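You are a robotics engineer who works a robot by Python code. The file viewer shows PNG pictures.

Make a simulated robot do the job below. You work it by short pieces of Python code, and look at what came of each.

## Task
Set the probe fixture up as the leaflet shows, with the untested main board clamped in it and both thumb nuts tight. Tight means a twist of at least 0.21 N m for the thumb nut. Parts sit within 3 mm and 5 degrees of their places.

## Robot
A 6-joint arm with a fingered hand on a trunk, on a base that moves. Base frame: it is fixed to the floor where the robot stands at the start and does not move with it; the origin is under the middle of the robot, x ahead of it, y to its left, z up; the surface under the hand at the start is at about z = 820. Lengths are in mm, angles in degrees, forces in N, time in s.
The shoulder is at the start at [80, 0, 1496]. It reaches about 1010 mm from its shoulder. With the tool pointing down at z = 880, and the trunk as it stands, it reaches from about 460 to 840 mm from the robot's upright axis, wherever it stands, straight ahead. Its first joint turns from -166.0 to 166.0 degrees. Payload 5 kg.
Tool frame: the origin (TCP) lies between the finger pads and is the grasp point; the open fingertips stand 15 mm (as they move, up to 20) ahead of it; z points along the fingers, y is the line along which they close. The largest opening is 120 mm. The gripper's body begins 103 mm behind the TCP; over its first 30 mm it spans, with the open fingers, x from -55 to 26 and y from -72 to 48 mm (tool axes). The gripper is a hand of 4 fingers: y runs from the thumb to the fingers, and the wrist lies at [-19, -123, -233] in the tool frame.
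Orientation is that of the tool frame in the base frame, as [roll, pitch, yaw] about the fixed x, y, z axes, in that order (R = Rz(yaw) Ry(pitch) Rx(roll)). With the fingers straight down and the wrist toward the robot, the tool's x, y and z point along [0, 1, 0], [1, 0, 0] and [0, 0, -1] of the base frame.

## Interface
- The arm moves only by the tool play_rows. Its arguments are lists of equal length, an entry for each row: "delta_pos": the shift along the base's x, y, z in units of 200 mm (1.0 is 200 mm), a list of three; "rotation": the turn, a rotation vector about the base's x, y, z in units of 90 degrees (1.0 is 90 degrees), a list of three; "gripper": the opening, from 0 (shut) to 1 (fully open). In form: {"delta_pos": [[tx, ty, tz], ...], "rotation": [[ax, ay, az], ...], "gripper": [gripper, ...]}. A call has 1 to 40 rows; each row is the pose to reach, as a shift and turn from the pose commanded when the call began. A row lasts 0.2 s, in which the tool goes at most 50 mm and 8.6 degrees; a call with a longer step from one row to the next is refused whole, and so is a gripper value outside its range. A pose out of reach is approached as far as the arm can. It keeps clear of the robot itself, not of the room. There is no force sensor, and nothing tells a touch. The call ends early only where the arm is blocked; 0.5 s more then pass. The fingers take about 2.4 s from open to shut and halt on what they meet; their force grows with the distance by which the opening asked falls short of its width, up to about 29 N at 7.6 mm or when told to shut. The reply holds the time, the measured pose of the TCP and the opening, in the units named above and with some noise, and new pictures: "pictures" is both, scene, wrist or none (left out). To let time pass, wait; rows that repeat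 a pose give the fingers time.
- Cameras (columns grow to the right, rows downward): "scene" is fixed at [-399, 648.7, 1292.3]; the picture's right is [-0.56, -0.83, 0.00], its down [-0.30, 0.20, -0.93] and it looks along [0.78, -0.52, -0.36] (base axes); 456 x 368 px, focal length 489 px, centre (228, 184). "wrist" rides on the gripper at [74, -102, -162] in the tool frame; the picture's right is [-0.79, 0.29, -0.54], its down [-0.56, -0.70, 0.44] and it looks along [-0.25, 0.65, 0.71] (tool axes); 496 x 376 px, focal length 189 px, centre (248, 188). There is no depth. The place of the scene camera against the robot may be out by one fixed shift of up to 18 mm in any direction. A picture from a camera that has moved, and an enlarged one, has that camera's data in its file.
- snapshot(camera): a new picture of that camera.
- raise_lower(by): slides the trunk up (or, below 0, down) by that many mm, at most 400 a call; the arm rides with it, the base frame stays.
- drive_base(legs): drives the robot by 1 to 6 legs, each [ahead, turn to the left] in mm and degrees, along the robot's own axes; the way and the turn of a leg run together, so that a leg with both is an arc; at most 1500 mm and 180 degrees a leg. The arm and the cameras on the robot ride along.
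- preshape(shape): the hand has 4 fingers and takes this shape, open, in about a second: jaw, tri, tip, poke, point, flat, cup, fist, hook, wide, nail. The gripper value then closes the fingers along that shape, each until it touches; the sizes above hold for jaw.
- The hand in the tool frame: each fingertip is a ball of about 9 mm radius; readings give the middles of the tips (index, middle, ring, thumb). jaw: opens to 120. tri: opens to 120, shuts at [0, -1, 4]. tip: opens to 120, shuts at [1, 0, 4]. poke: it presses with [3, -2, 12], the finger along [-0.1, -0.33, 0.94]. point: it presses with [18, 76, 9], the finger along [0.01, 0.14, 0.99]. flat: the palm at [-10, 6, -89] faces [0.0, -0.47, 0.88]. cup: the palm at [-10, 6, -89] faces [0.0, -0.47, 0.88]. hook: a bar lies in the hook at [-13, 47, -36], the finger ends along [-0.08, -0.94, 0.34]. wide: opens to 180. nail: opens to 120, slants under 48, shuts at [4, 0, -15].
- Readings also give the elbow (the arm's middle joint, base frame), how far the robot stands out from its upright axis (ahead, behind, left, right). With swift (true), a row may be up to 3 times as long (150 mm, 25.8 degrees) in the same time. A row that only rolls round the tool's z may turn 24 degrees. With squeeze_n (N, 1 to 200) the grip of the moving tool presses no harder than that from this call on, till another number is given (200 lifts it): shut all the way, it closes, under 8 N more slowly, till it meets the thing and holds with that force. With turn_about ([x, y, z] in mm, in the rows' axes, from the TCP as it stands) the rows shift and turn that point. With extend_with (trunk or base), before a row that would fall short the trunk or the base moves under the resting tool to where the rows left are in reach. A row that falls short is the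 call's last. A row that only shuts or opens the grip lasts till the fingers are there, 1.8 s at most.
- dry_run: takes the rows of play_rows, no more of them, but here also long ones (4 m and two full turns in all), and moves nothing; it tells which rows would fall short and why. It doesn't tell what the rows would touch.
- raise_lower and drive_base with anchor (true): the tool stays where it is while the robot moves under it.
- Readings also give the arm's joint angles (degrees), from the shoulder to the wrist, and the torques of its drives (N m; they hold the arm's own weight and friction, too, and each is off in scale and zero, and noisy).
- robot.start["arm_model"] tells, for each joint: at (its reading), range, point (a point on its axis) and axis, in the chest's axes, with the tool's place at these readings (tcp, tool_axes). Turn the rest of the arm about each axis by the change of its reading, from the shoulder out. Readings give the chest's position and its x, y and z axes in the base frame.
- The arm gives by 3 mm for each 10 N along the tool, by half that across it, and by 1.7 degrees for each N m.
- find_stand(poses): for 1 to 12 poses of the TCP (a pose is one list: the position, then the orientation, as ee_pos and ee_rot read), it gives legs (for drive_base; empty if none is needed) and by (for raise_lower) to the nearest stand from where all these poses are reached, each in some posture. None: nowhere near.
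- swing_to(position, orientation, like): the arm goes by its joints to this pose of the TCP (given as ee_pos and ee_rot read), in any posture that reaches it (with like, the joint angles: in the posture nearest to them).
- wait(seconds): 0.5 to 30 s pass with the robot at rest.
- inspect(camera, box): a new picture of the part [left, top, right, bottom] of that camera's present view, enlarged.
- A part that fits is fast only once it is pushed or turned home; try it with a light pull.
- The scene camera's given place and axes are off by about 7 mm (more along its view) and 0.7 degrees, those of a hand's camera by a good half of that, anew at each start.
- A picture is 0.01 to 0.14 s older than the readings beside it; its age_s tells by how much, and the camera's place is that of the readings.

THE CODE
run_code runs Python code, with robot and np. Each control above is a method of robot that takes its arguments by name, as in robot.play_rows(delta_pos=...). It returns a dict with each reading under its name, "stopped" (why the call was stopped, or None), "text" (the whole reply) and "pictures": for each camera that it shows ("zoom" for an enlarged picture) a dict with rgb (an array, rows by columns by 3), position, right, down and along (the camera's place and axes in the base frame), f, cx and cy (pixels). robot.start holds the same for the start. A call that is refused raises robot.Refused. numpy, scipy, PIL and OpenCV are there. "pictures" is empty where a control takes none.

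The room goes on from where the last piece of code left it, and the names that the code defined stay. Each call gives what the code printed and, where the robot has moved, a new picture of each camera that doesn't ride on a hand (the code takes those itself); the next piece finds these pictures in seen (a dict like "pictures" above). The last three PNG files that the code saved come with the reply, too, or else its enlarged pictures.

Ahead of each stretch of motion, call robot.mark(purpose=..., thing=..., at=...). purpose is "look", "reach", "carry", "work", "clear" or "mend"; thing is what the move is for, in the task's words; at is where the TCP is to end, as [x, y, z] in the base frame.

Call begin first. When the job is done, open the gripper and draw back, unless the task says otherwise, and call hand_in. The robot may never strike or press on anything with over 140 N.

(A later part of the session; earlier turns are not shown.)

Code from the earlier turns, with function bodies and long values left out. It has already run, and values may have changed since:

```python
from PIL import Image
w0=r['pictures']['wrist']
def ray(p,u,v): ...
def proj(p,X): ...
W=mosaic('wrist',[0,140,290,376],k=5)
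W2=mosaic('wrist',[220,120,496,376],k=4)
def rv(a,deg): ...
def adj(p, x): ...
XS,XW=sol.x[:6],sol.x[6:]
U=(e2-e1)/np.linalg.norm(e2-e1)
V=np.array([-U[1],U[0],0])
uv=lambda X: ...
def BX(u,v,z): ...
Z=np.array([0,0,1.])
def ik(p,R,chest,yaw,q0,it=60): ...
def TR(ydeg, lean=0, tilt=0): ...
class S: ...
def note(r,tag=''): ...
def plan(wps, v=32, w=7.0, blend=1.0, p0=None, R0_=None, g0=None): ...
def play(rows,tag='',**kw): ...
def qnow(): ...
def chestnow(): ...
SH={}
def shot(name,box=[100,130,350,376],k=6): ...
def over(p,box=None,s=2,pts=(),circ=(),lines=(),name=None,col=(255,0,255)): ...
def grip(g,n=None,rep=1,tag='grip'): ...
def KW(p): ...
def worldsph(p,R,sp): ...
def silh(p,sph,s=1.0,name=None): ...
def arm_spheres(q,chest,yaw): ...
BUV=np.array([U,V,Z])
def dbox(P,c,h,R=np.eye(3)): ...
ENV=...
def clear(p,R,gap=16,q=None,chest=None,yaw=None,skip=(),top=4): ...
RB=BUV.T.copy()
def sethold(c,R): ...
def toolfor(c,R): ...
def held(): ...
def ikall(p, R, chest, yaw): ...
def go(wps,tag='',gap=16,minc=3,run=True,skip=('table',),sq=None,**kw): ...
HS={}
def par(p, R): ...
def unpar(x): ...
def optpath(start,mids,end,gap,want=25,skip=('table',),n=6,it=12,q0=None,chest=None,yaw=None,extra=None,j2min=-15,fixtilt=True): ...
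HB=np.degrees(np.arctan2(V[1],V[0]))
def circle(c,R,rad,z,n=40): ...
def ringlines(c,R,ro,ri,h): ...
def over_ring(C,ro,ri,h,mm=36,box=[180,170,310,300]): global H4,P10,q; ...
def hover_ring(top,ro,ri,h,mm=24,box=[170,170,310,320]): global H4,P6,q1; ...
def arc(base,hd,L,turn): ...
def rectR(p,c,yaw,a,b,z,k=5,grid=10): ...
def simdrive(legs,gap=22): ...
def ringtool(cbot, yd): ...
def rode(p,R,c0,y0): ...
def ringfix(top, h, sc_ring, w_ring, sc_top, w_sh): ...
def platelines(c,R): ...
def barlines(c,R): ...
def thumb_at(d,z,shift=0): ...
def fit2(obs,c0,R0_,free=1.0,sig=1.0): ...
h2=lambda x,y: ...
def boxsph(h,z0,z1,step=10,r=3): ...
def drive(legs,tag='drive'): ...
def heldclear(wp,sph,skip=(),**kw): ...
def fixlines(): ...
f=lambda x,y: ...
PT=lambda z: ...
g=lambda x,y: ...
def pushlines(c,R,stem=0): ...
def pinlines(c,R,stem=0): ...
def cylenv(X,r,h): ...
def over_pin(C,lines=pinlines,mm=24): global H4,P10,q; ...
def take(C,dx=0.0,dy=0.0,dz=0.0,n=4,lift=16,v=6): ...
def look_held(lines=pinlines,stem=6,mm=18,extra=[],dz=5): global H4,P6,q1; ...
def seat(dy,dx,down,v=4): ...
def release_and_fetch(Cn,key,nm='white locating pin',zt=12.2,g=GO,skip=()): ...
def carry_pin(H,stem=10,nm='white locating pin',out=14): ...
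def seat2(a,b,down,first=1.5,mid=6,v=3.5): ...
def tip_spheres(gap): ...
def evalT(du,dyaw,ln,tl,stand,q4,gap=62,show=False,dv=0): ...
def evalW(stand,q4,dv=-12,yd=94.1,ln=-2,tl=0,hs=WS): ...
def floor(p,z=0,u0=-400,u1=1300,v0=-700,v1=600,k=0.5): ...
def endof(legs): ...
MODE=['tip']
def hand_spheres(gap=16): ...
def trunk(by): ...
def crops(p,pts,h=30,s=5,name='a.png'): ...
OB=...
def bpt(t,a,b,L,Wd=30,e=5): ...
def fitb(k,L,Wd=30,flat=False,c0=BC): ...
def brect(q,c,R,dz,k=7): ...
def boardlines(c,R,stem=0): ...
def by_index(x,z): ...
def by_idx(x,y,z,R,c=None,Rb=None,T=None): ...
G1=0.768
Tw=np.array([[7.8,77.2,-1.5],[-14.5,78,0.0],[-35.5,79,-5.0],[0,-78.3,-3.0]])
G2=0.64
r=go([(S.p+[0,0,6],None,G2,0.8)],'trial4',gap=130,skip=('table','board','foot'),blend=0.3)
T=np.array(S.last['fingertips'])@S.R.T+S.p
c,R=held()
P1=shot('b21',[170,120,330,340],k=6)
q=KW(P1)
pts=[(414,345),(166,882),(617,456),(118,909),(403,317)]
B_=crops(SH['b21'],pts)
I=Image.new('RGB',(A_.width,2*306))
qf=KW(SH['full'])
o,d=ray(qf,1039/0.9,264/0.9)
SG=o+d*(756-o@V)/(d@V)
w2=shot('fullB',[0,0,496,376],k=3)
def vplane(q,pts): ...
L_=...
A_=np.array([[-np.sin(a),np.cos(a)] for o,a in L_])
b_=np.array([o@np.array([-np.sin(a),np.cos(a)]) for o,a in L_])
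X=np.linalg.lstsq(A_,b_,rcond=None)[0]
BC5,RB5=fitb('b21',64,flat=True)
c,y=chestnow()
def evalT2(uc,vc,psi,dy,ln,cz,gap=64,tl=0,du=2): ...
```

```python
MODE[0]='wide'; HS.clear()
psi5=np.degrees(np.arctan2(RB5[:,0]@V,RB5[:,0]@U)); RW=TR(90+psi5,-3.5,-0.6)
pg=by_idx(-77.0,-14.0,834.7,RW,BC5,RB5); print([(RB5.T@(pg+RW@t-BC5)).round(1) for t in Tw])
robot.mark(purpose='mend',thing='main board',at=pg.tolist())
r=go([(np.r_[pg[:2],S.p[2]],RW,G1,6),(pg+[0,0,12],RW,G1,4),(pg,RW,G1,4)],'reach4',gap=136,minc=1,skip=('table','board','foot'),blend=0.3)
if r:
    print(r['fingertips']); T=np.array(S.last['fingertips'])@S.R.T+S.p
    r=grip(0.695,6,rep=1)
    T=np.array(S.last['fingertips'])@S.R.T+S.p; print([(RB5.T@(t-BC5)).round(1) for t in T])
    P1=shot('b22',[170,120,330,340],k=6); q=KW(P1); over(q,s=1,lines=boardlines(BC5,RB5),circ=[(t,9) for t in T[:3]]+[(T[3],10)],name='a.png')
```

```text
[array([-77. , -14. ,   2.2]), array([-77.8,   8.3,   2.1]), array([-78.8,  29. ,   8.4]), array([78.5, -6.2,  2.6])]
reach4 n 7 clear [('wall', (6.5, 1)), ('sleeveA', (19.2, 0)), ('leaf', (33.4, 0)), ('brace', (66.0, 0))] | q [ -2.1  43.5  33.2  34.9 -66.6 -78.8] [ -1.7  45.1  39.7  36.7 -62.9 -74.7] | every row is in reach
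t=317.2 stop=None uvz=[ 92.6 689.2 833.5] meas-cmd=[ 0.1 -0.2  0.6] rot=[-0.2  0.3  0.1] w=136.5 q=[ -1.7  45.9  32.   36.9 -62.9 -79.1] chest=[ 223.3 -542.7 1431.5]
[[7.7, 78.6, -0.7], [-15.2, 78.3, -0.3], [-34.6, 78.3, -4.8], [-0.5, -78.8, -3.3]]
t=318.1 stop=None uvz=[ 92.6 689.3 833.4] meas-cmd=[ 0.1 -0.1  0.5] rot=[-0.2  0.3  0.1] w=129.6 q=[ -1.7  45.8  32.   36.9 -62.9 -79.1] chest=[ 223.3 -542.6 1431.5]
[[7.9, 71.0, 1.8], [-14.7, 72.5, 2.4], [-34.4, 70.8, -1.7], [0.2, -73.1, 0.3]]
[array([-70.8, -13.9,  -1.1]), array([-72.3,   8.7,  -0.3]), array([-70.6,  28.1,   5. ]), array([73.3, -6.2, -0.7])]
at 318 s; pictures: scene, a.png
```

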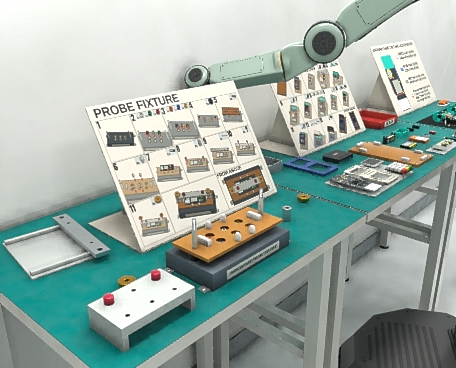

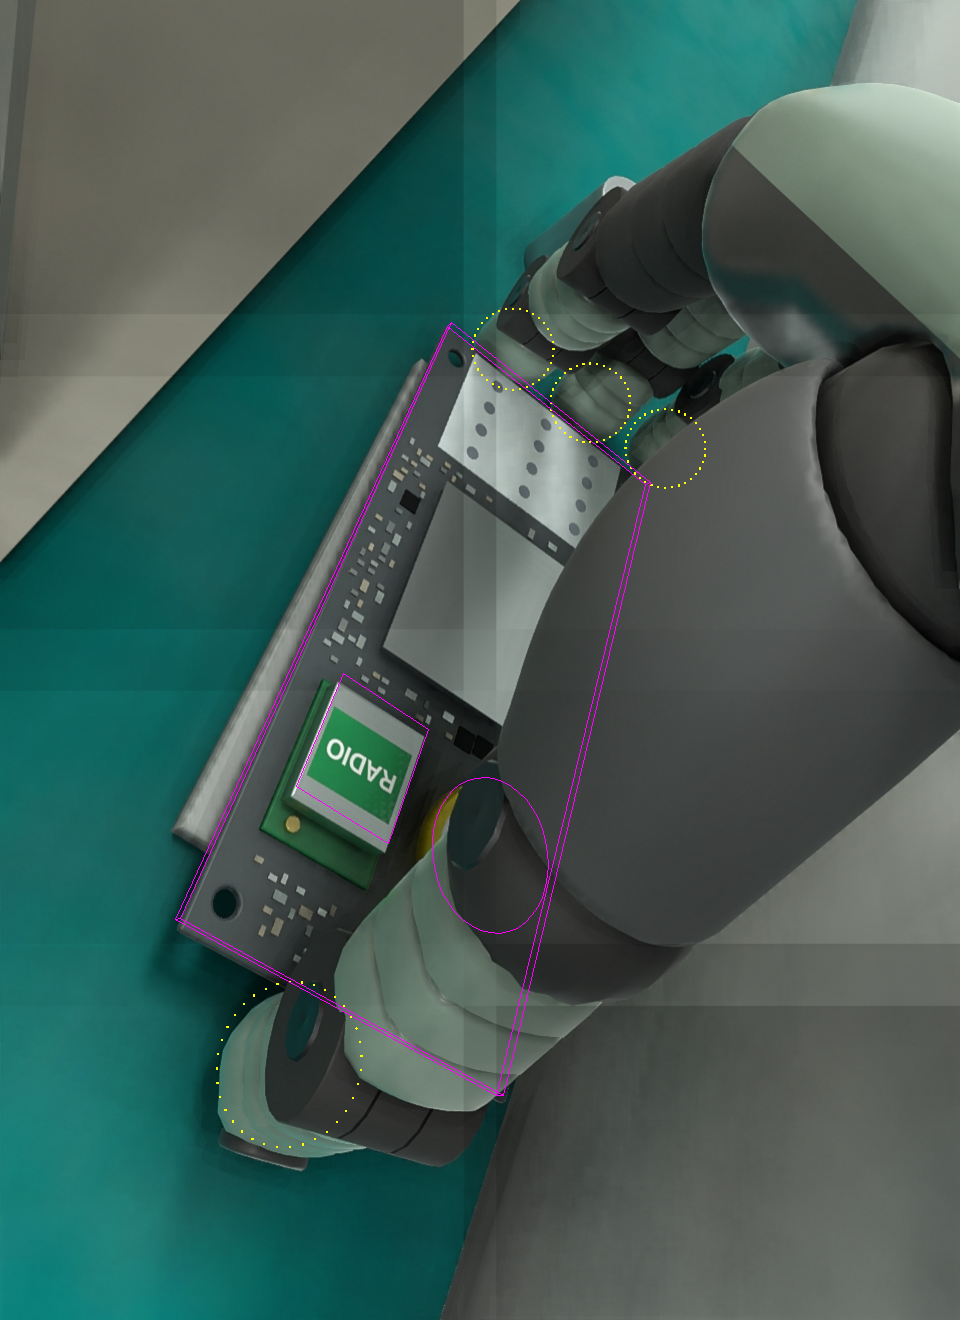

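```python
sethold(BC5+RB5@np.array([1.2,0,0]),RB5)
BC6=BX(102,685,BC5[2]); RB6=rv(Z,3.5)@RB
pt,Rt=toolfor(BC6,RB6)
robot.mark(purpose='mend',thing='main board',at=pt.tolist())
r=go([(pt,Rt,0.695,4)],'slide',gap=130,minc=1,skip=('table','board','foot'),blend=0.4,w=1)
print(r['fingertips']); T=np.array(S.last['fingertips'])@S.R.T+S.p
P1=shot('b23',[170,120,330,340],k=6); q=KW(P1); over(q,s=1,lines=boardlines(BC6,RB6),circ=[(t,9) for t in T[:3]]+[(T[3],10)],name='a.png')
```

```text
slide n 5 clear [('wall', (8.5, 0)), ('sleeveA', (26.1, 0)), ('leaf', (35.8, 0)), ('brace', (61.9, 4))] | q [ -1.7  39.8  34.4  34.9 -65.8 -78.3] [ -1.7  44.5  43.5  36.5 -63.3 -73.9] | every row is in reach
t=319.6 stop=None uvz=[100.5 679.6 835.1] meas-cmd=[-0.9  0.7  2.2] rot=[0.1 0.1 0.5] w=125.6 q=[ -1.6  40.5  42.5  35.3 -65.9 -74.5] chest=[ 223.  -543.  1431.5]
[[7.2, 70.9, 3.0], [-13.7, 73.0, 3.1], [-35.1, 72.3, -0.5], [-0.1, -74.0, -1.0]]
at 320 s; pictures: scene, a.png
```

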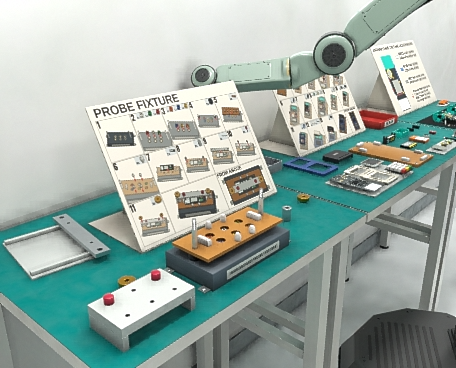

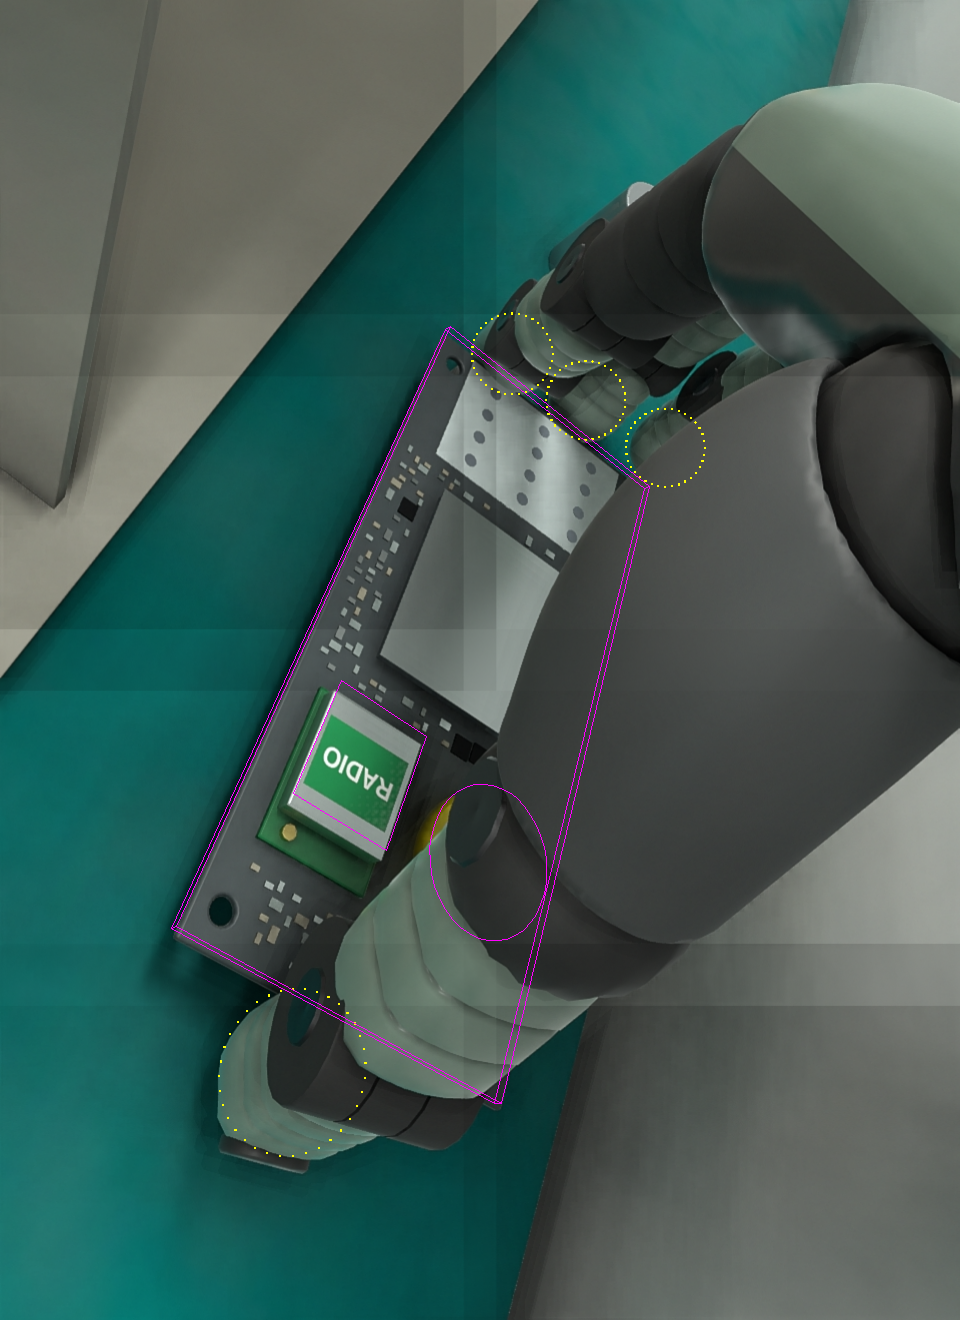

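```python
robot.mark(purpose='clear',thing='main board',at=(S.p+[0,0,35]).tolist())
r=grip(0.79)
r=go([(S.p+[0,0,16],None,0.79,8),(S.p+[0,0,38]+U*12,TR(90,-2,0),0.75,14)],'up5',gap=140,minc=1,skip=('table','board','foot'),blend=0.5)
r=robot.preshape(shape='tip'); S.g=1.0; note(r,'tip'); MODE[0]='tip'; HS.clear()
P1=shot('b24',[140,110,330,340],k=6); q=KW(P1); over(q,s=1,lines=boardlines(BC6,RB6),name='a.png')
ENV['board']=lambda P:np.minimum(dbox(P,np.array([102,685,826]),np.array([64,30,6.3]),rv(Z,3.5)),dbox(P,np.array([136,687,830]),np.array([14,26,7.3]),rv(Z,3.5)))
ENV['wall']=lambda P:754.5-P[:,1]
RT=TR(3.5,40,0); XT=BX(104,685,830.3); pT=XT-RT@np.array([0.5,0,5])
endT=par(pT+[0,0,26]-V*3,RT)
Wt=optpath(par(S.p,S.R),[[170,665,885,65,12,-5],[185,665,880,35,30,-5],[145,675,868,10,40,-2]],endT,72,want=22,skip=('table','foot'),fixtilt=False,it=8)
```

```text
t=320.9 stop=None uvz=[101.3 679.5 832.2] meas-cmd=[-0.1  0.6 -0.7] rot=[-0.4  0.2  0.5] w=142.6 q=[ -1.7  40.6  42.1  35.  -65.9 -74.5] chest=[ 223.3 -542.7 1431.5]
[[8.1, 79.9, -2.8], [-14.2, 79.6, -2.8], [-35.9, 79.9, -6.5], [-0.4, -81.4, -5.2]]
up5 n 6 clear [('wall', (20.8, 2)), ('leaf', (23.1, 5)), ('sleeveA', (27.7, 0)), ('brace', (62.5, 0))] | q [ -1.7  37.   43.9  32.1 -73.1 -73.7] [ -1.   39.7  55.3  34.8 -66.  -65.2] | every row is in reach
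t=322.6 stop=None uvz=[112.9 678.9 871.4] meas-cmd=[-0.5  0.1  0.5] rot=[-0.3  0.   0.3] w=136.0 q=[ -0.9  37.5  54.4  32.1 -73.2 -65.5] chest=[ 223.3 -542.7 1431.5]
t=323.5 stop=None uvz=[112.8 679.1 871.5] meas-cmd=[-0.6  0.2  0.6] rot=[-0.2  0.   0.3] w=114.8 q=[ -0.9  37.5  54.4  32.1 -73.2 -65.5] chest=[ 223.2 -542.7 1431.5]
min clear -0.3
[[113, 679, 871, 90, -2, 0], [165, 622, 864, 65, 25, 0], [133, 612, 878, 13, 51, 32], [151, 648, 922, -41, 80, 55], [108, 682, 860, 3, 40, 0]]
at 323 s; pictures: scene, a.png
```

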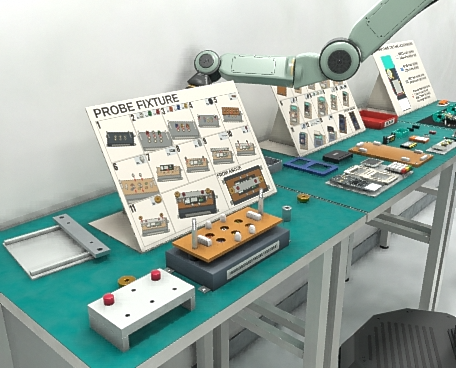

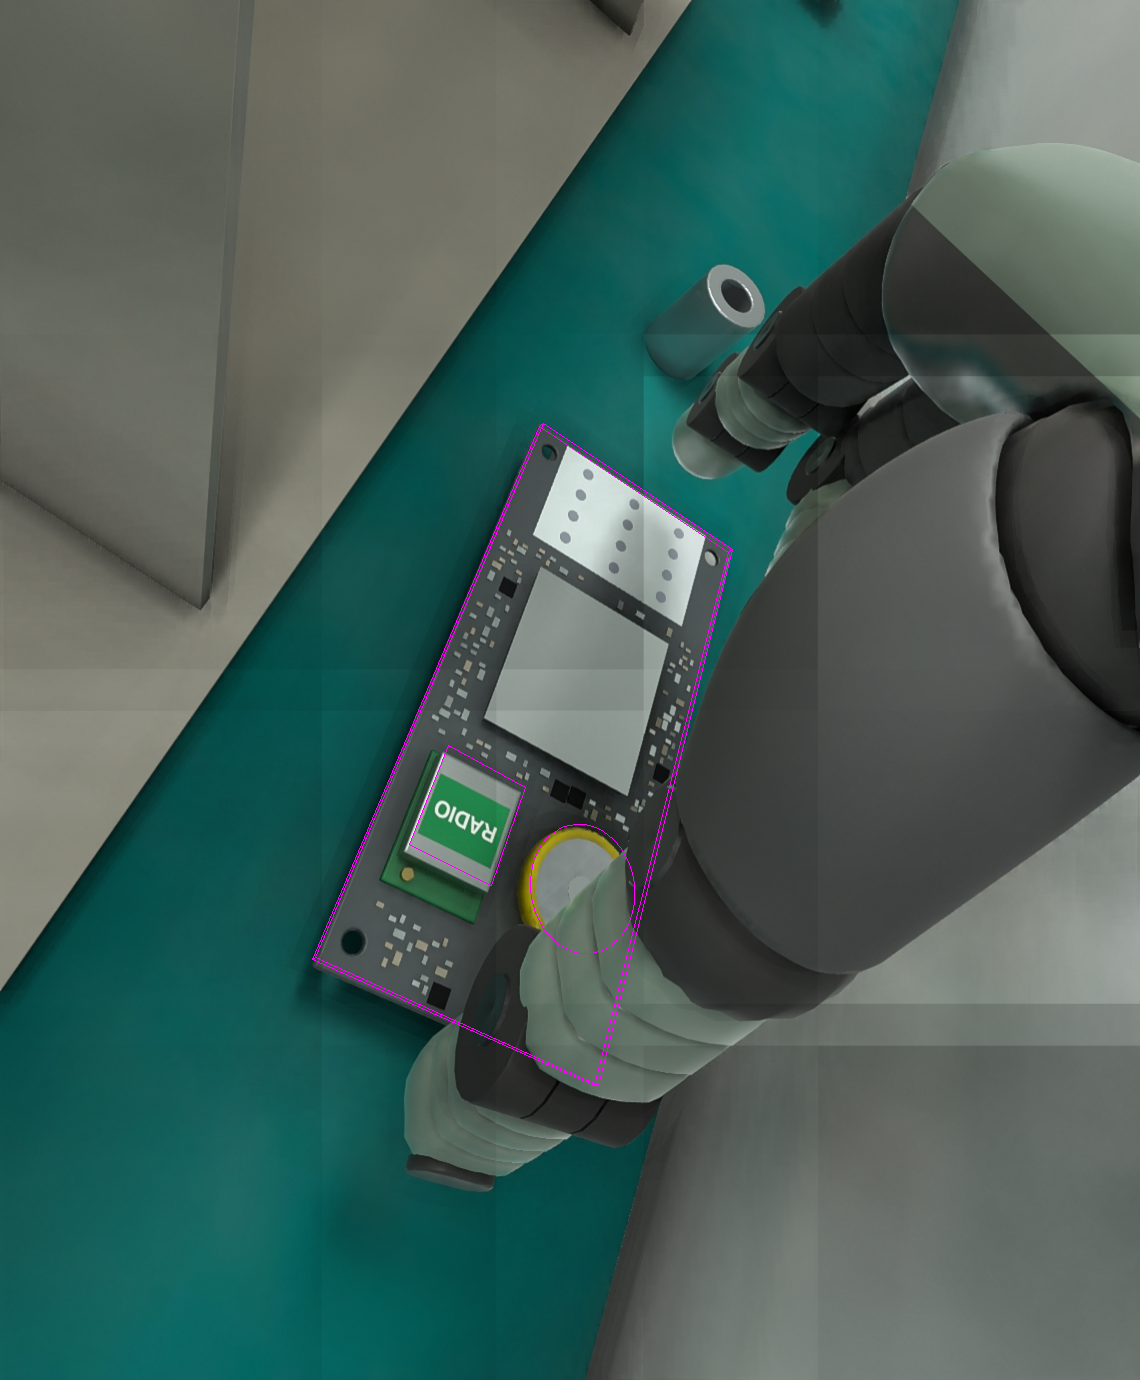

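```python
def profile(Wp,gap,n=4,skip=('table','foot'),chest=None,extra=None):
    c,y=chestnow(); c=c if chest is None else chest; q=qnow()
    for a,b in zip(Wp[:-1],Wp[1:]):
        for t in np.arange(1,n+1)/n:
            x=np.array(a)+(np.array(b)-np.array(a))*t; p,R=unpar(x); q,e=ik(p,R,c,y,q); print(x.round().astype(int),q.round(),round(e,1),clear(p,R,gap,q,c,y,skip,top=3))
Wm=[par(S.p,S.R),[170,672,885,72,8,-5],[205,668,882,38,27,-5],[195,680,868,8,39,-1],[152,683,850,3.5,40,0],[108,683,843,3.5,40,0]]
profile(Wm,70,3)
```

```text
[132 677 876  84   1  -2] [  1.  34.  61.  33. -75. -59.] 0.0 [('wall', 17.0), ('leaf', 28.7), ('board', 29.8)]
[151 674 880  78   5  -3] [  3.  31.  66.  35. -75. -53.] 0.0 [('wall', 11.4), ('board', 33.3), ('leaf', 39.7)]
[170 672 885  72   8  -5] [  6.  28.  71.  36. -76. -48.] 0.0 [('wall', 7.1), ('board', 37.6), ('tray', 52.2)]
[182 671 884  61  14  -5] [  7.  25.  74.  36. -74. -36.] 0.0 [('wall', -1.6), ('board', 36.8), ('tray', 45.8)]
[193 669 883  49  21  -5] [  9.  21.  78.  36. -70. -25.] 0.0 [('wall', -5.1), ('board', 37.4), ('tray', 39.7)]
[205 668 882  38  27  -5] [ 11.  17.  82.  36. -66. -14.] 0.0 [('wall', -3.0), ('tray', 34.8), ('board', 41.9)]
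[202 672 877  28  31  -4] [ 10.  15.  83.  34. -61.  -4.] 0.0 [('wall', -2.4), ('tray', 35.5), ('board', 37.5)]
[198 676 873  18  35  -2] [  8.  13.  84.  30. -56.   7.] 0.0 [('wall', 1.3), ('tray', 27.9), ('board', 33.7)]
[195 680 868   8  39  -1] [  7.  11.  85.  26. -49.  19.] 0.0 [('wall', 6.2), ('tray', 21.4), ('board', 30.7)]
[181 681 862   6  39  -1] [  5.  11.  83.  24. -47.  23.] 0.0 [('wall', 5.3), ('board', 19.6), ('leaf', 25.6)]
[166 682 856   5  40   0] [  3.  12.  81.  22. -45.  26.] 0.0 [('wall', 4.5), ('board', 11.9), ('leaf', 13.6)]
[152 683 850   4  40   0] [  1.  13.  79.  19. -42.  30.] 0.0 [('wall', 3.7), ('board', 5.3), ('leaf', 7.2)]
[137 683 848   4  40   0] [ -0.  14.  77.  18. -41.  32.] 0.0 [('wall', 3.7), ('board', 4.4), ('leaf', 7.0)]
[123 683 845   4  40   0] [ -2.  15.  75.  16. -40.  33.] 0.0 [('wall', 3.7), ('board', 4.0), ('leaf', 7.8)]
[108 683 843   4  40   0] [ -3.  16.  73.  15. -39.  35.] 0.0 [('board', 2.9), ('wall', 3.7), ('leaf', 8.6)]
at 323 s; pictures: none, as the robot has not moved
```

```python
Wm=[par(S.p,S.R),[168,658,882,72,9,-4],[212,642,880,38,28,-3],[205,668,864,10,40,-1],[160,682,849,4.5,41,0]]
profile(Wm,70,3)
GT=0.58
w=[unpar(x)+(g,v) for x,g,v in zip(Wm[1:],(0.7,GT,GT,GT),(25,25,20,14))]
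go(w,'turnT',gap=70,skip=('table','foot'),run=False,w=5)
```

```text
[132 672 875  84   2  -1] [  1.  34.  61.  33. -75. -59.] 0.0 [('wall', 21.1), ('leaf', 25.6), ('board', 28.9)]
[150 665 878  78   5  -3] [  3.  30.  67.  34. -76. -52.] 0.0 [('wall', 19.5), ('board', 31.6), ('leaf', 35.1)]
[168 658 882  72   9  -4] [  5.  27.  72.  36. -77. -46.] 0.0 [('wall', 19.2), ('board', 33.9), ('leaf', 48.9)]
[183 653 881  61  15  -4] [  7.  23.  77.  36. -75. -35.] 0.0 [('wall', 14.2), ('board', 33.3), ('tray', 44.0)]
[197 647 881  49  22  -3] [  9.  19.  81.  36. -73. -23.] 0.0 [('wall', 14.3), ('board', 34.7), ('tray', 35.9)]
[212 642 880  38  28  -3] [ 11.  15.  86.  36. -69. -13.] 0.0 [('wall', 20.0), ('tray', 29.1), ('board', 40.3)]
[210 651 875  29  32  -2] [ 10.  13.  86.  35. -64.  -4.] 0.0 [('wall', 16.0), ('tray', 29.4), ('board', 36.6)]
[207 659 869  19  36  -2] [ 10.  11.  86.  33. -57.   5.] 0.0 [('wall', 15.1), ('tray', 20.3), ('board', 33.9)]
[205 668 864  10  40  -1] [  8.   9.  86.  30. -50.  15.] 0.0 [('tray', 11.7), ('wall', 17.0), ('board', 32.4)]
[190 673 859   8  40  -1] [  6.  10.  84.  28. -48.  18.] 0.0 [('wall', 13.2), ('tray', 18.3), ('board', 19.9)]
[175 677 854   6  41   0] [  4.  11.  82.  26. -45.  22.] 0.0 [('wall', 8.7), ('board', 10.5), ('leaf', 25.2)]
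[160 682 849   4  41   0] [  3.  12.  79.  23. -42.  26.] 0.0 [('board', 4.2), ('wall', 4.4), ('leaf', 14.9)]
turnT n 25 clear [('board', (4.2, 24)), ('wall', (4.4, 24)), ('tray', (13.2, 19)), ('leaf', (14.9, 24))] | q [ -0.9   9.5  55.5  23.  -76.5 -64.9] [ 10.6  36.8  86.3  37.  -42.5  25.9] | every row is in reach
at 323 s; pictures: scene
```

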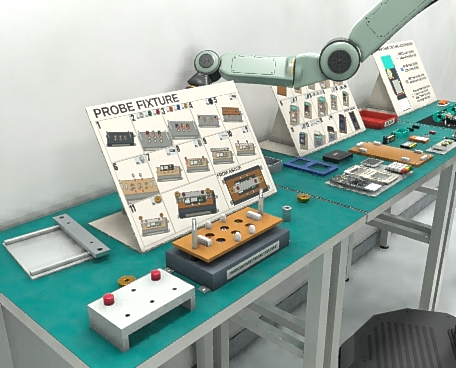

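```python
Wm=[par(S.p,S.R),[168,658,882,72,9,-4],[210,642,882,38,28,-3],[200,667,868,10,40,-1],[168,678,854,4.5,41,0]]
w=[unpar(x)+(g,v) for x,g,v in zip(Wm[1:],(0.7,GT,GT,GT),(25,25,20,14))]
robot.mark(purpose='reach',thing='main board',at=pT.tolist())
r=go(w,'turnT',gap=70,skip=('table','foot'),w=5.5)
if r:
    print(r['fingertips']); T=np.array(S.last['fingertips'])@S.R.T+S.p
    P1=shot('t1',[100,60,400,376],k=4); q=KW(P1); over(q,s=1.1,lines=boardlines(BC6,RB6)+[[BX(0,754.5,z),BX(300,754.5,z)] for z in (820,)],circ=[(T[0],9),(T[3],10)],name='a.png')
    silh(q,worldsph(S.p,S.R,hand_spheres(70)[:14]),s=0.9,name='b.png')
```

```text
turnT n 22 clear [('wall', (8.4, 21)), ('board', (10.0, 21)), ('leaf', (17.2, 21)), ('tray', (19.0, 17))] | q [ -0.9   9.5  55.6  23.2 -76.4 -64.9] [ 10.3  36.8  86.7  37.  -43.9  25.7] | every row is in reach
t=328.1 stop=None uvz=[168.6 678.3 855. ] meas-cmd=[0.6 0.3 1. ] rot=[0.1 0.  0.4] w=69.4 q=[  3.6  11.4  81.3  24.  -44.1  24.7] chest=[ 223.1 -542.8 1431.5]
[[0.3, 44.5, 4.9], [-12.5, -3.8, -55.2], [-33.5, -7.9, -65.5], [0.2, -45.3, 3.5]]
at 328 s; pictures: scene, a.png, b.png
```

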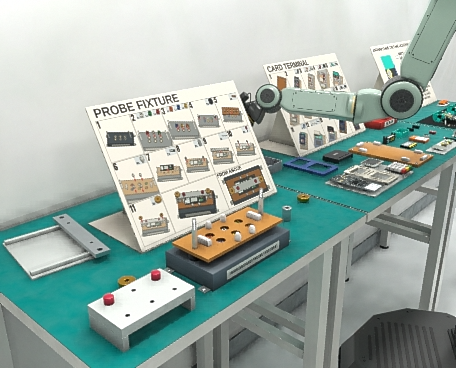

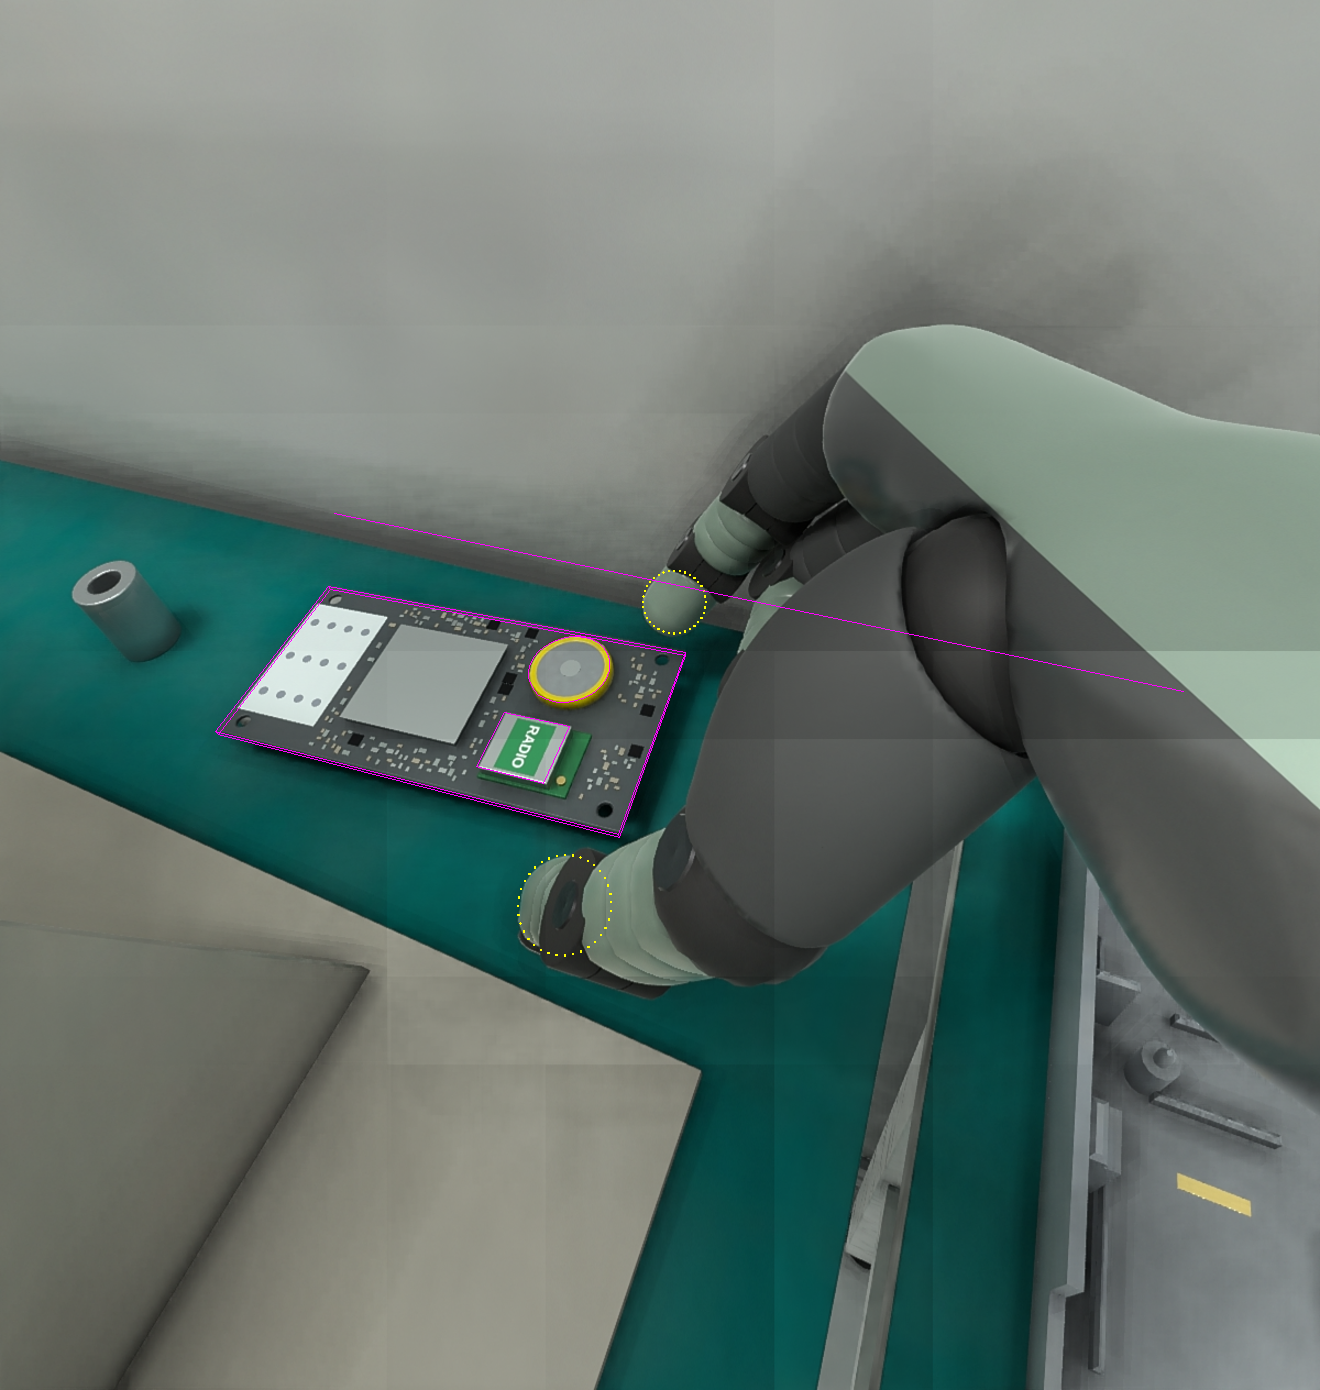

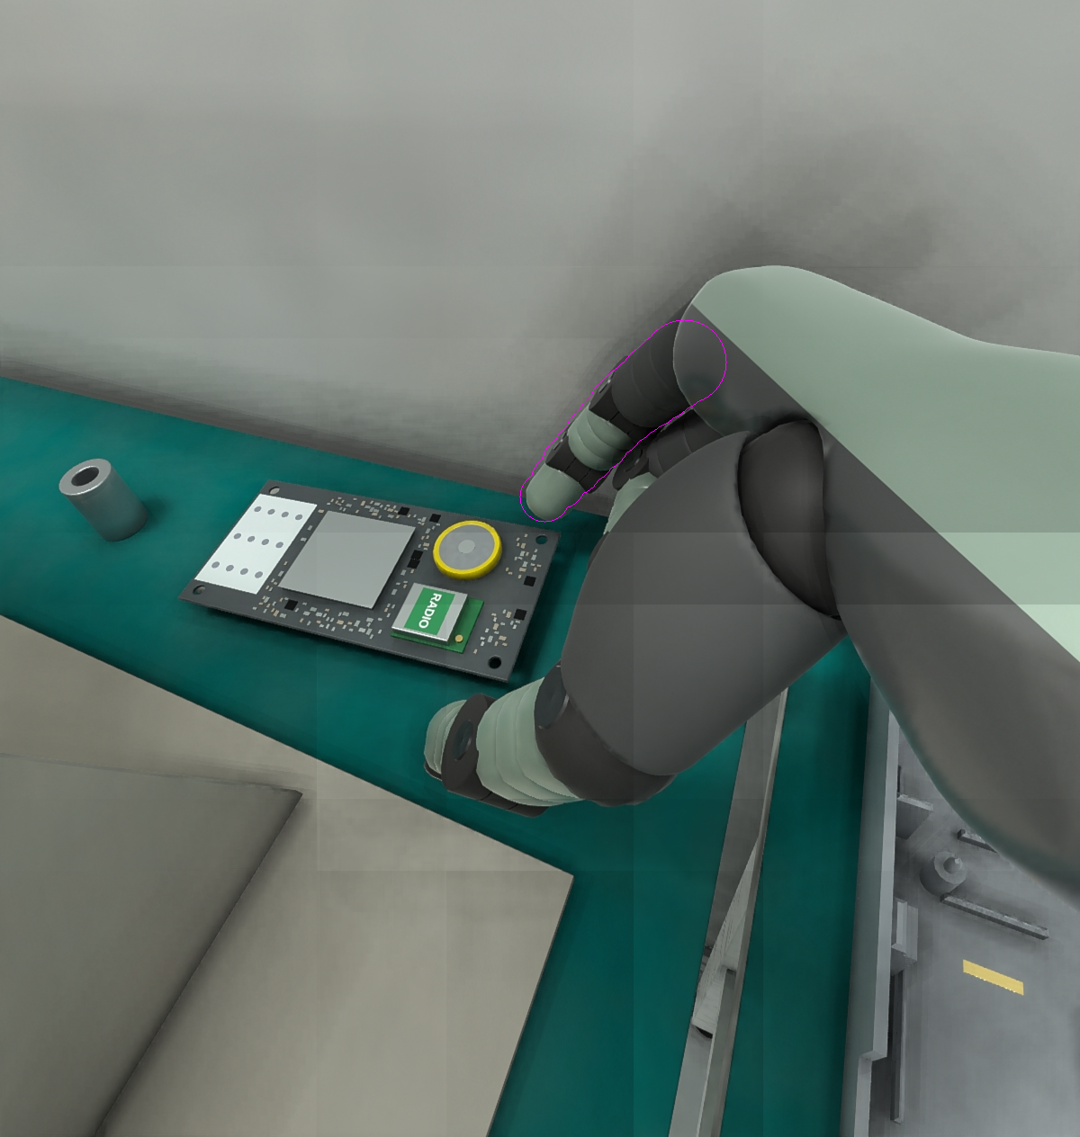

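```python
def toolpt(q,px,x):
    o,d=ray(q,*px); o=S.R.T@(o-S.p); d=S.R.T@d; return o+d*(x-o[0])/d[0]
for px,xs in (((683/1.1,548/1.1),(10,11.5)),((740/1.1,471/1.1),(12.5,14.5)),((565/1.1,905/1.1),(10,11)),((676/1.1,853/1.1),(11,13))):
    print([toolpt(q,px,x).round(1) for x in xs])
crops(P1,[(621,498),(673,428)],h=40,s=6,name='a.png')
```

```text
[array([ 10. ,  48.6, -10.9]), array([ 11.5,  44.8, -14.7])]
[array([ 12.5,  59.5, -35.3]), array([ 14.5,  53.9, -39.8])]
[array([ 10. , -53.7, -20.1]), array([ 11. , -54.5, -22.5])]
[array([ 11. , -51.5, -57. ]), array([ 13. , -53.3, -60.6])]
at 328 s; pictures: a.png
```

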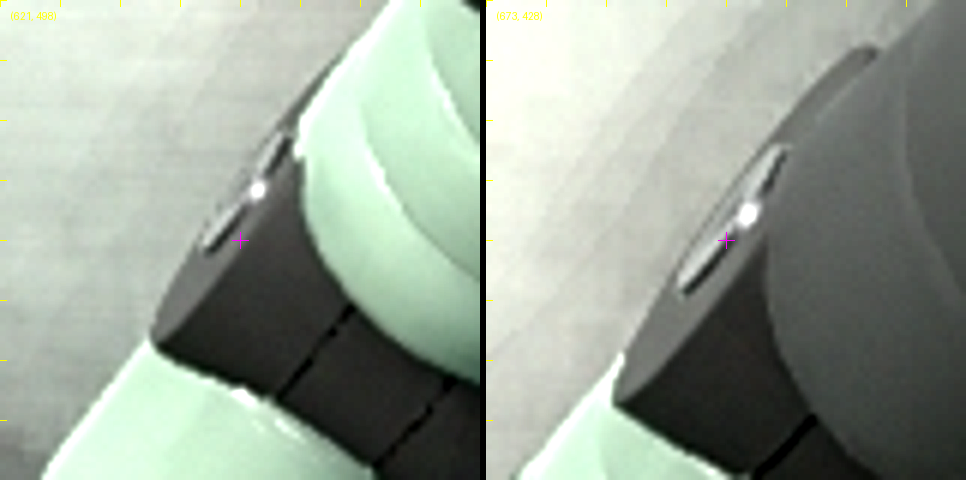

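```python
Tt=np.array([[0.3,43.3,4.9],[0,0,0],[0,0,0],[0.2,-44.0,3.7]]); GT=0.56
RT=TR(3.5,41,-0.35)
def T_at(x,dv,z,R=None):
    R=RT if R is None else R
    X=BC6+RB6@np.array([x,dv,0]); X[2]=z; return X-R@np.array([0.3,0,4.9])
pf=T_at(3,0,830.3); print([uv(pf+RT@Tt[i]) for i in (0,3)])
w=[(T_at(38,-4,845),RT,GT,12),(T_at(8,-0.7,841),RT,GT,9),(T_at(3,0,836),RT,GT,4)]
r=go(w,'alongT',gap=68,minc=1,skip=('table','foot'),blend=0.5)
if r:
    print(r['fingertips']); T=np.array(S.last['fingertips'])@S.R.T+S.p; print([(RB6.T@(t-BC6)).round(1) for t in T[[0,3]]])
    P1=shot('t2',[140,150,310,310],k=6); q=KW(P1); over(q,s=1.3,lines=boardlines(BC6,RB6),circ=[(T[0],9),(T[3],10)],name='a.png')
```

```text
[array([102.5, 728.4, 830.5]), array([108.4, 641.3, 830.9])]
alongT n 9 clear [('board', (2.1, 8)), ('wall', (2.1, 7)), ('leaf', (7.0, 2)), ('brace', (21.1, 8))] | q [ -3.1  11.5  71.5  16.5 -43.5  26.3] [  2.9  16.5  80.9  22.8 -36.7  34.2] | every row is in reach
t=330.1 stop=None uvz=[109.1 685.7 840.7] meas-cmd=[0.7 0.3 1.2] rot=[0.3 0.2 0.5] w=67.9 q=[ -2.7  16.6  71.4  18.  -36.8  32.7] chest=[ 223.2 -542.7 1431.5]
[[0.2, 43.0, 4.6], [-12.5, -3.8, -55.2], [-33.5, -7.9, -65.5], [0.5, -44.2, 4.0]]
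[array([ 3.4, 43. ,  3.9]), array([  3.3, -44.2,   4.1])]
at 330 s; pictures: scene, a.png
```

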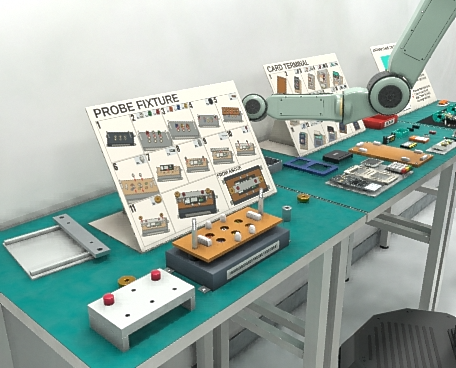

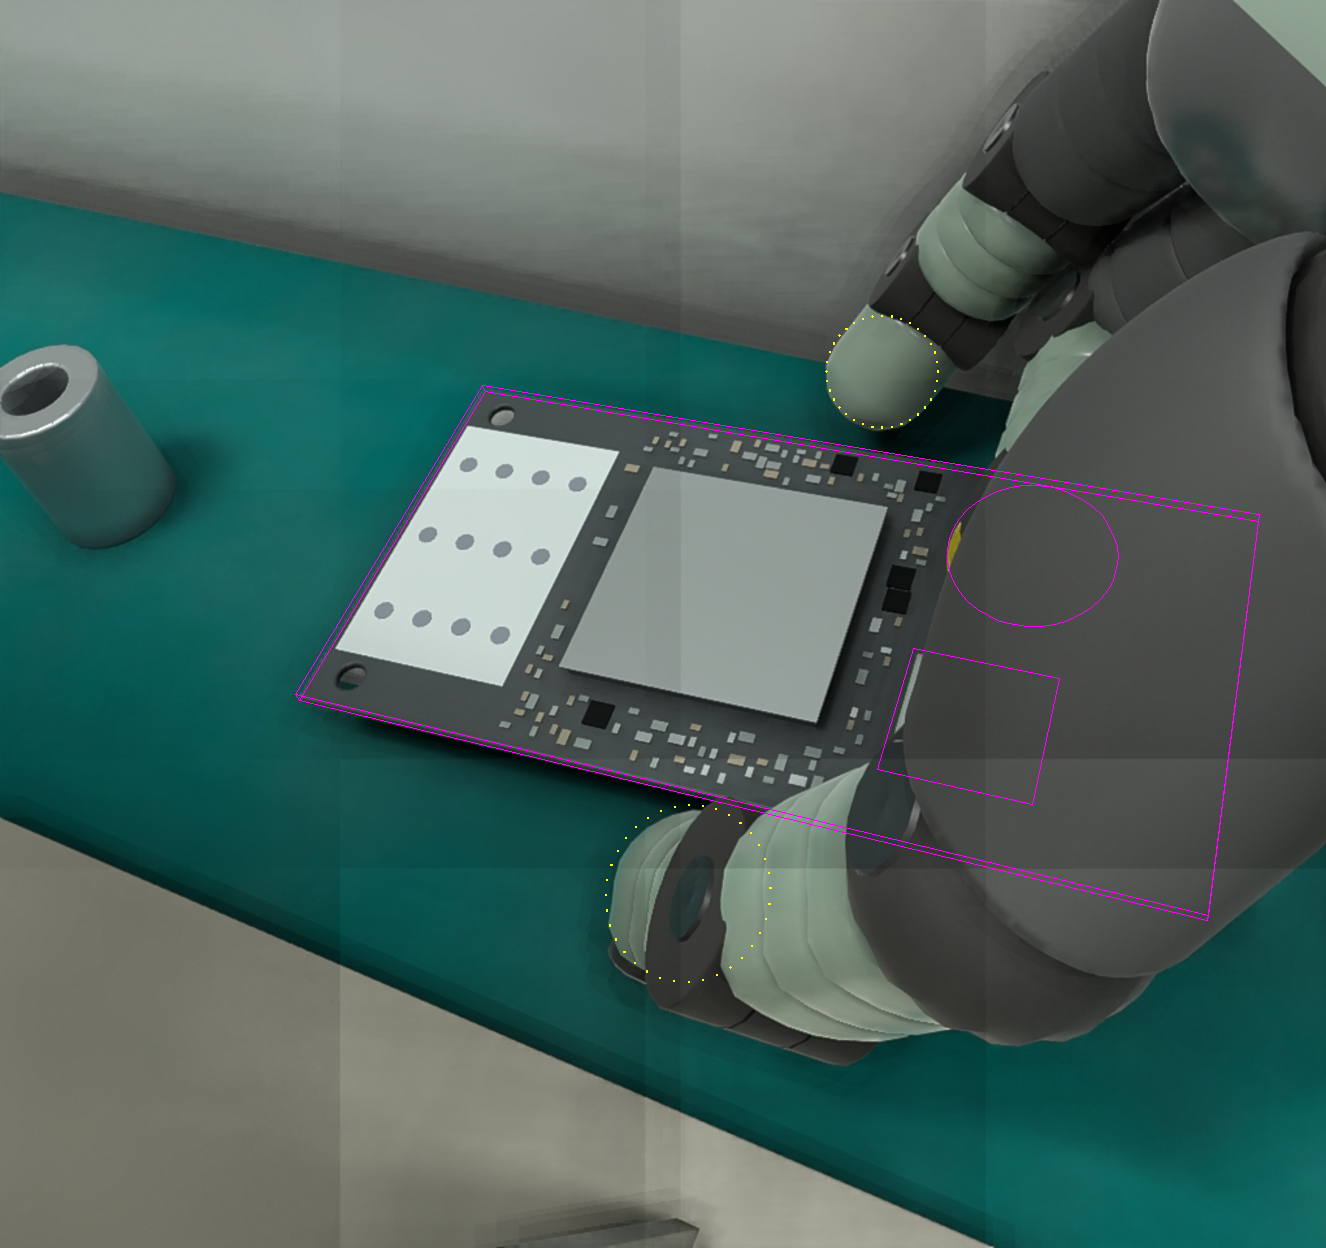

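```python
print(S.last['text'])
print('S.p',uv(S.p),'pf',uv(pf),'BC6',uv(BC6))
w=robot.snapshot(camera='wrist')['pictures']['wrist']
p=shot('b20',[100,130,400,376],k=4)
Image.fromarray(np.asarray(p['rgb'])).save('a.png')
Image.fromarray(w['rgb']).resize((992,752),Image.BICUBIC).save('b.png')
```

```text
time_s: 330.1
ee_pos: [691.6, 61.0, 840.7]
ee_rot: [179.8, -41.3, 108.0]
gripper_width: 67.9
shape: tip
fingertips: [[0.2, 43.0, 4.6], [-12.5, -3.8, -55.2], [-33.5, -7.9, -65.5], [0.5, -44.2, 4.0]]
joint angles: [-2.7, 16.6, 0.0, 71.4, 18.0, -36.8, 32.7]
joint torques: [-0.63, 14.74, 0.64, 11.94, 0.36, 1.88, -0.04]
elbow: [392.7, -378.8, 1054.9]
joints allow a turn about the tool's z of: [110.0, -10.0]
trunk travel left (down, up): [-711.0, 129.0]
robot x, y, heading: [219.3, -539.5, 42.8]
stands out: [811.0, 296.0, 338.0, 338.0]
chest position: [223.2, -542.7, 1431.5]
chest axes: [[0.7329, 0.6804, -0.0001], [-0.6804, 0.7329, 0.0], [0.0, 0.0, 1.0]]
S.p [108.4 685.4 839.5] pf [108.4 685.4 833.8] BC6 [102.  685.  832.5]
at 330 s; pictures: a.png, b.png
```

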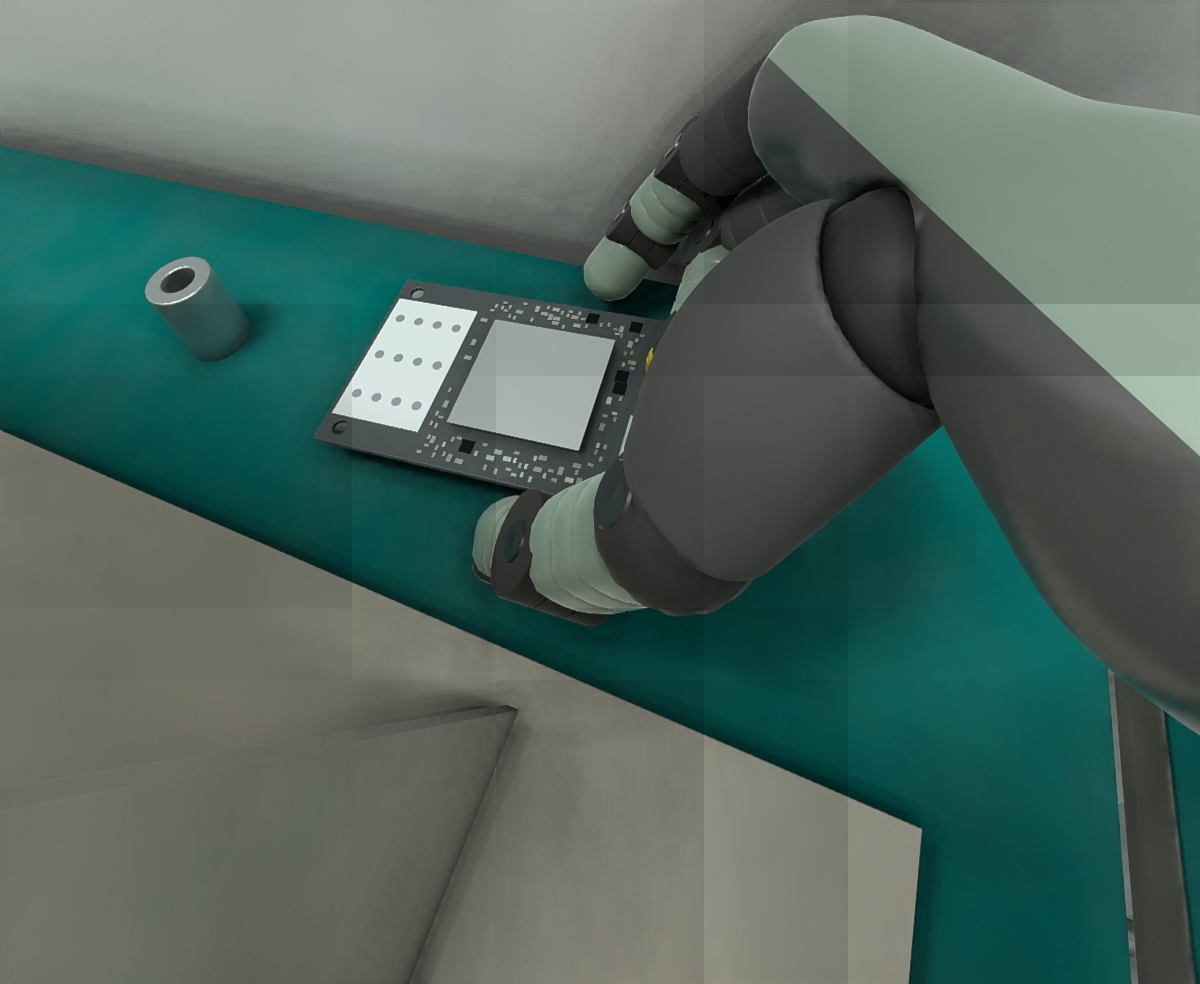

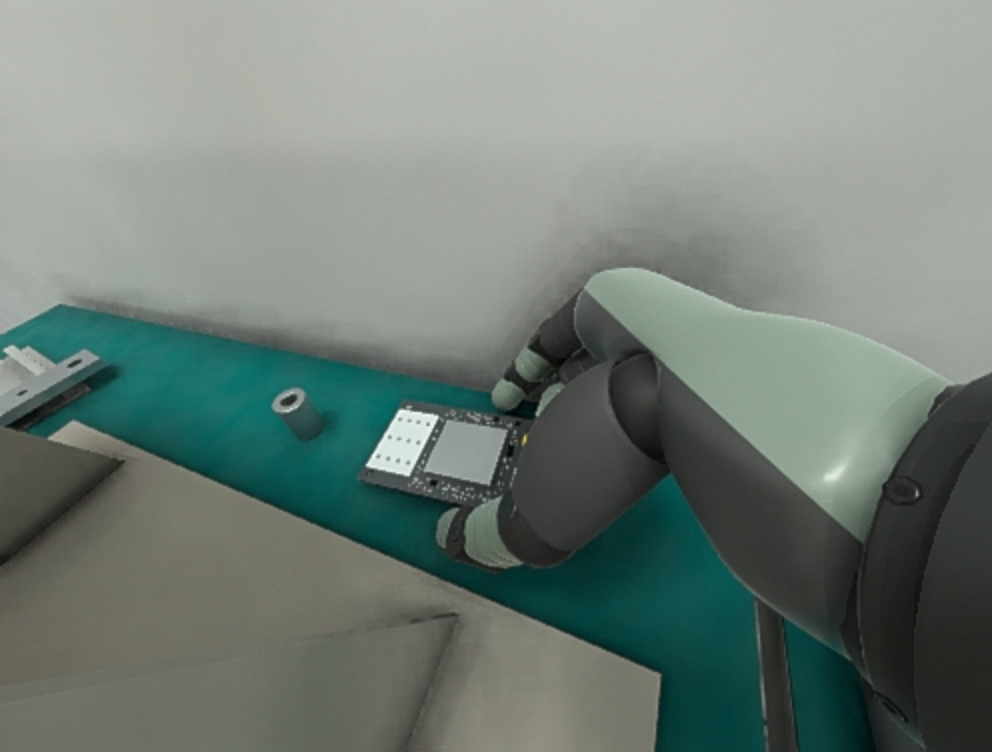

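```python
robot.mark(purpose='reach',thing='untested main board',at=list(map(float,pf)))
print(clear(pf,RT,67,qnow(),*chestnow(),skip=('table','board'),top=5))
rows=plan([(pf,RT,GT,4)],blend=0.5)
r=play(rows,'down')
print(r['fingertips'])
p=shot('b21',[170,170,300,300],k=6)
Image.fromarray(np.asarray(p['rgb'])).save('a.png')
```

```text
[('wall', 2.4), ('foot', 8.4), ('leaf', 15.1), ('brace', 19.9), ('tray', 49.8)]
t=331.0 stop=None uvz=[109.4 686.7 834.4] meas-cmd=[0.9 1.4 0.6] rot=[0.3 0.1 0.5] w=67.9 q=[ -2.7  16.8  70.2  18.5 -35.8  32.2] chest=[ 223.2 -542.9 1431.5]
[[0.2, 43.0, 4.6], [-12.5, -3.8, -55.2], [-33.5, -7.9, -65.5], [0.5, -44.2, 4.0]]
at 331 s; pictures: scene, a.png
```

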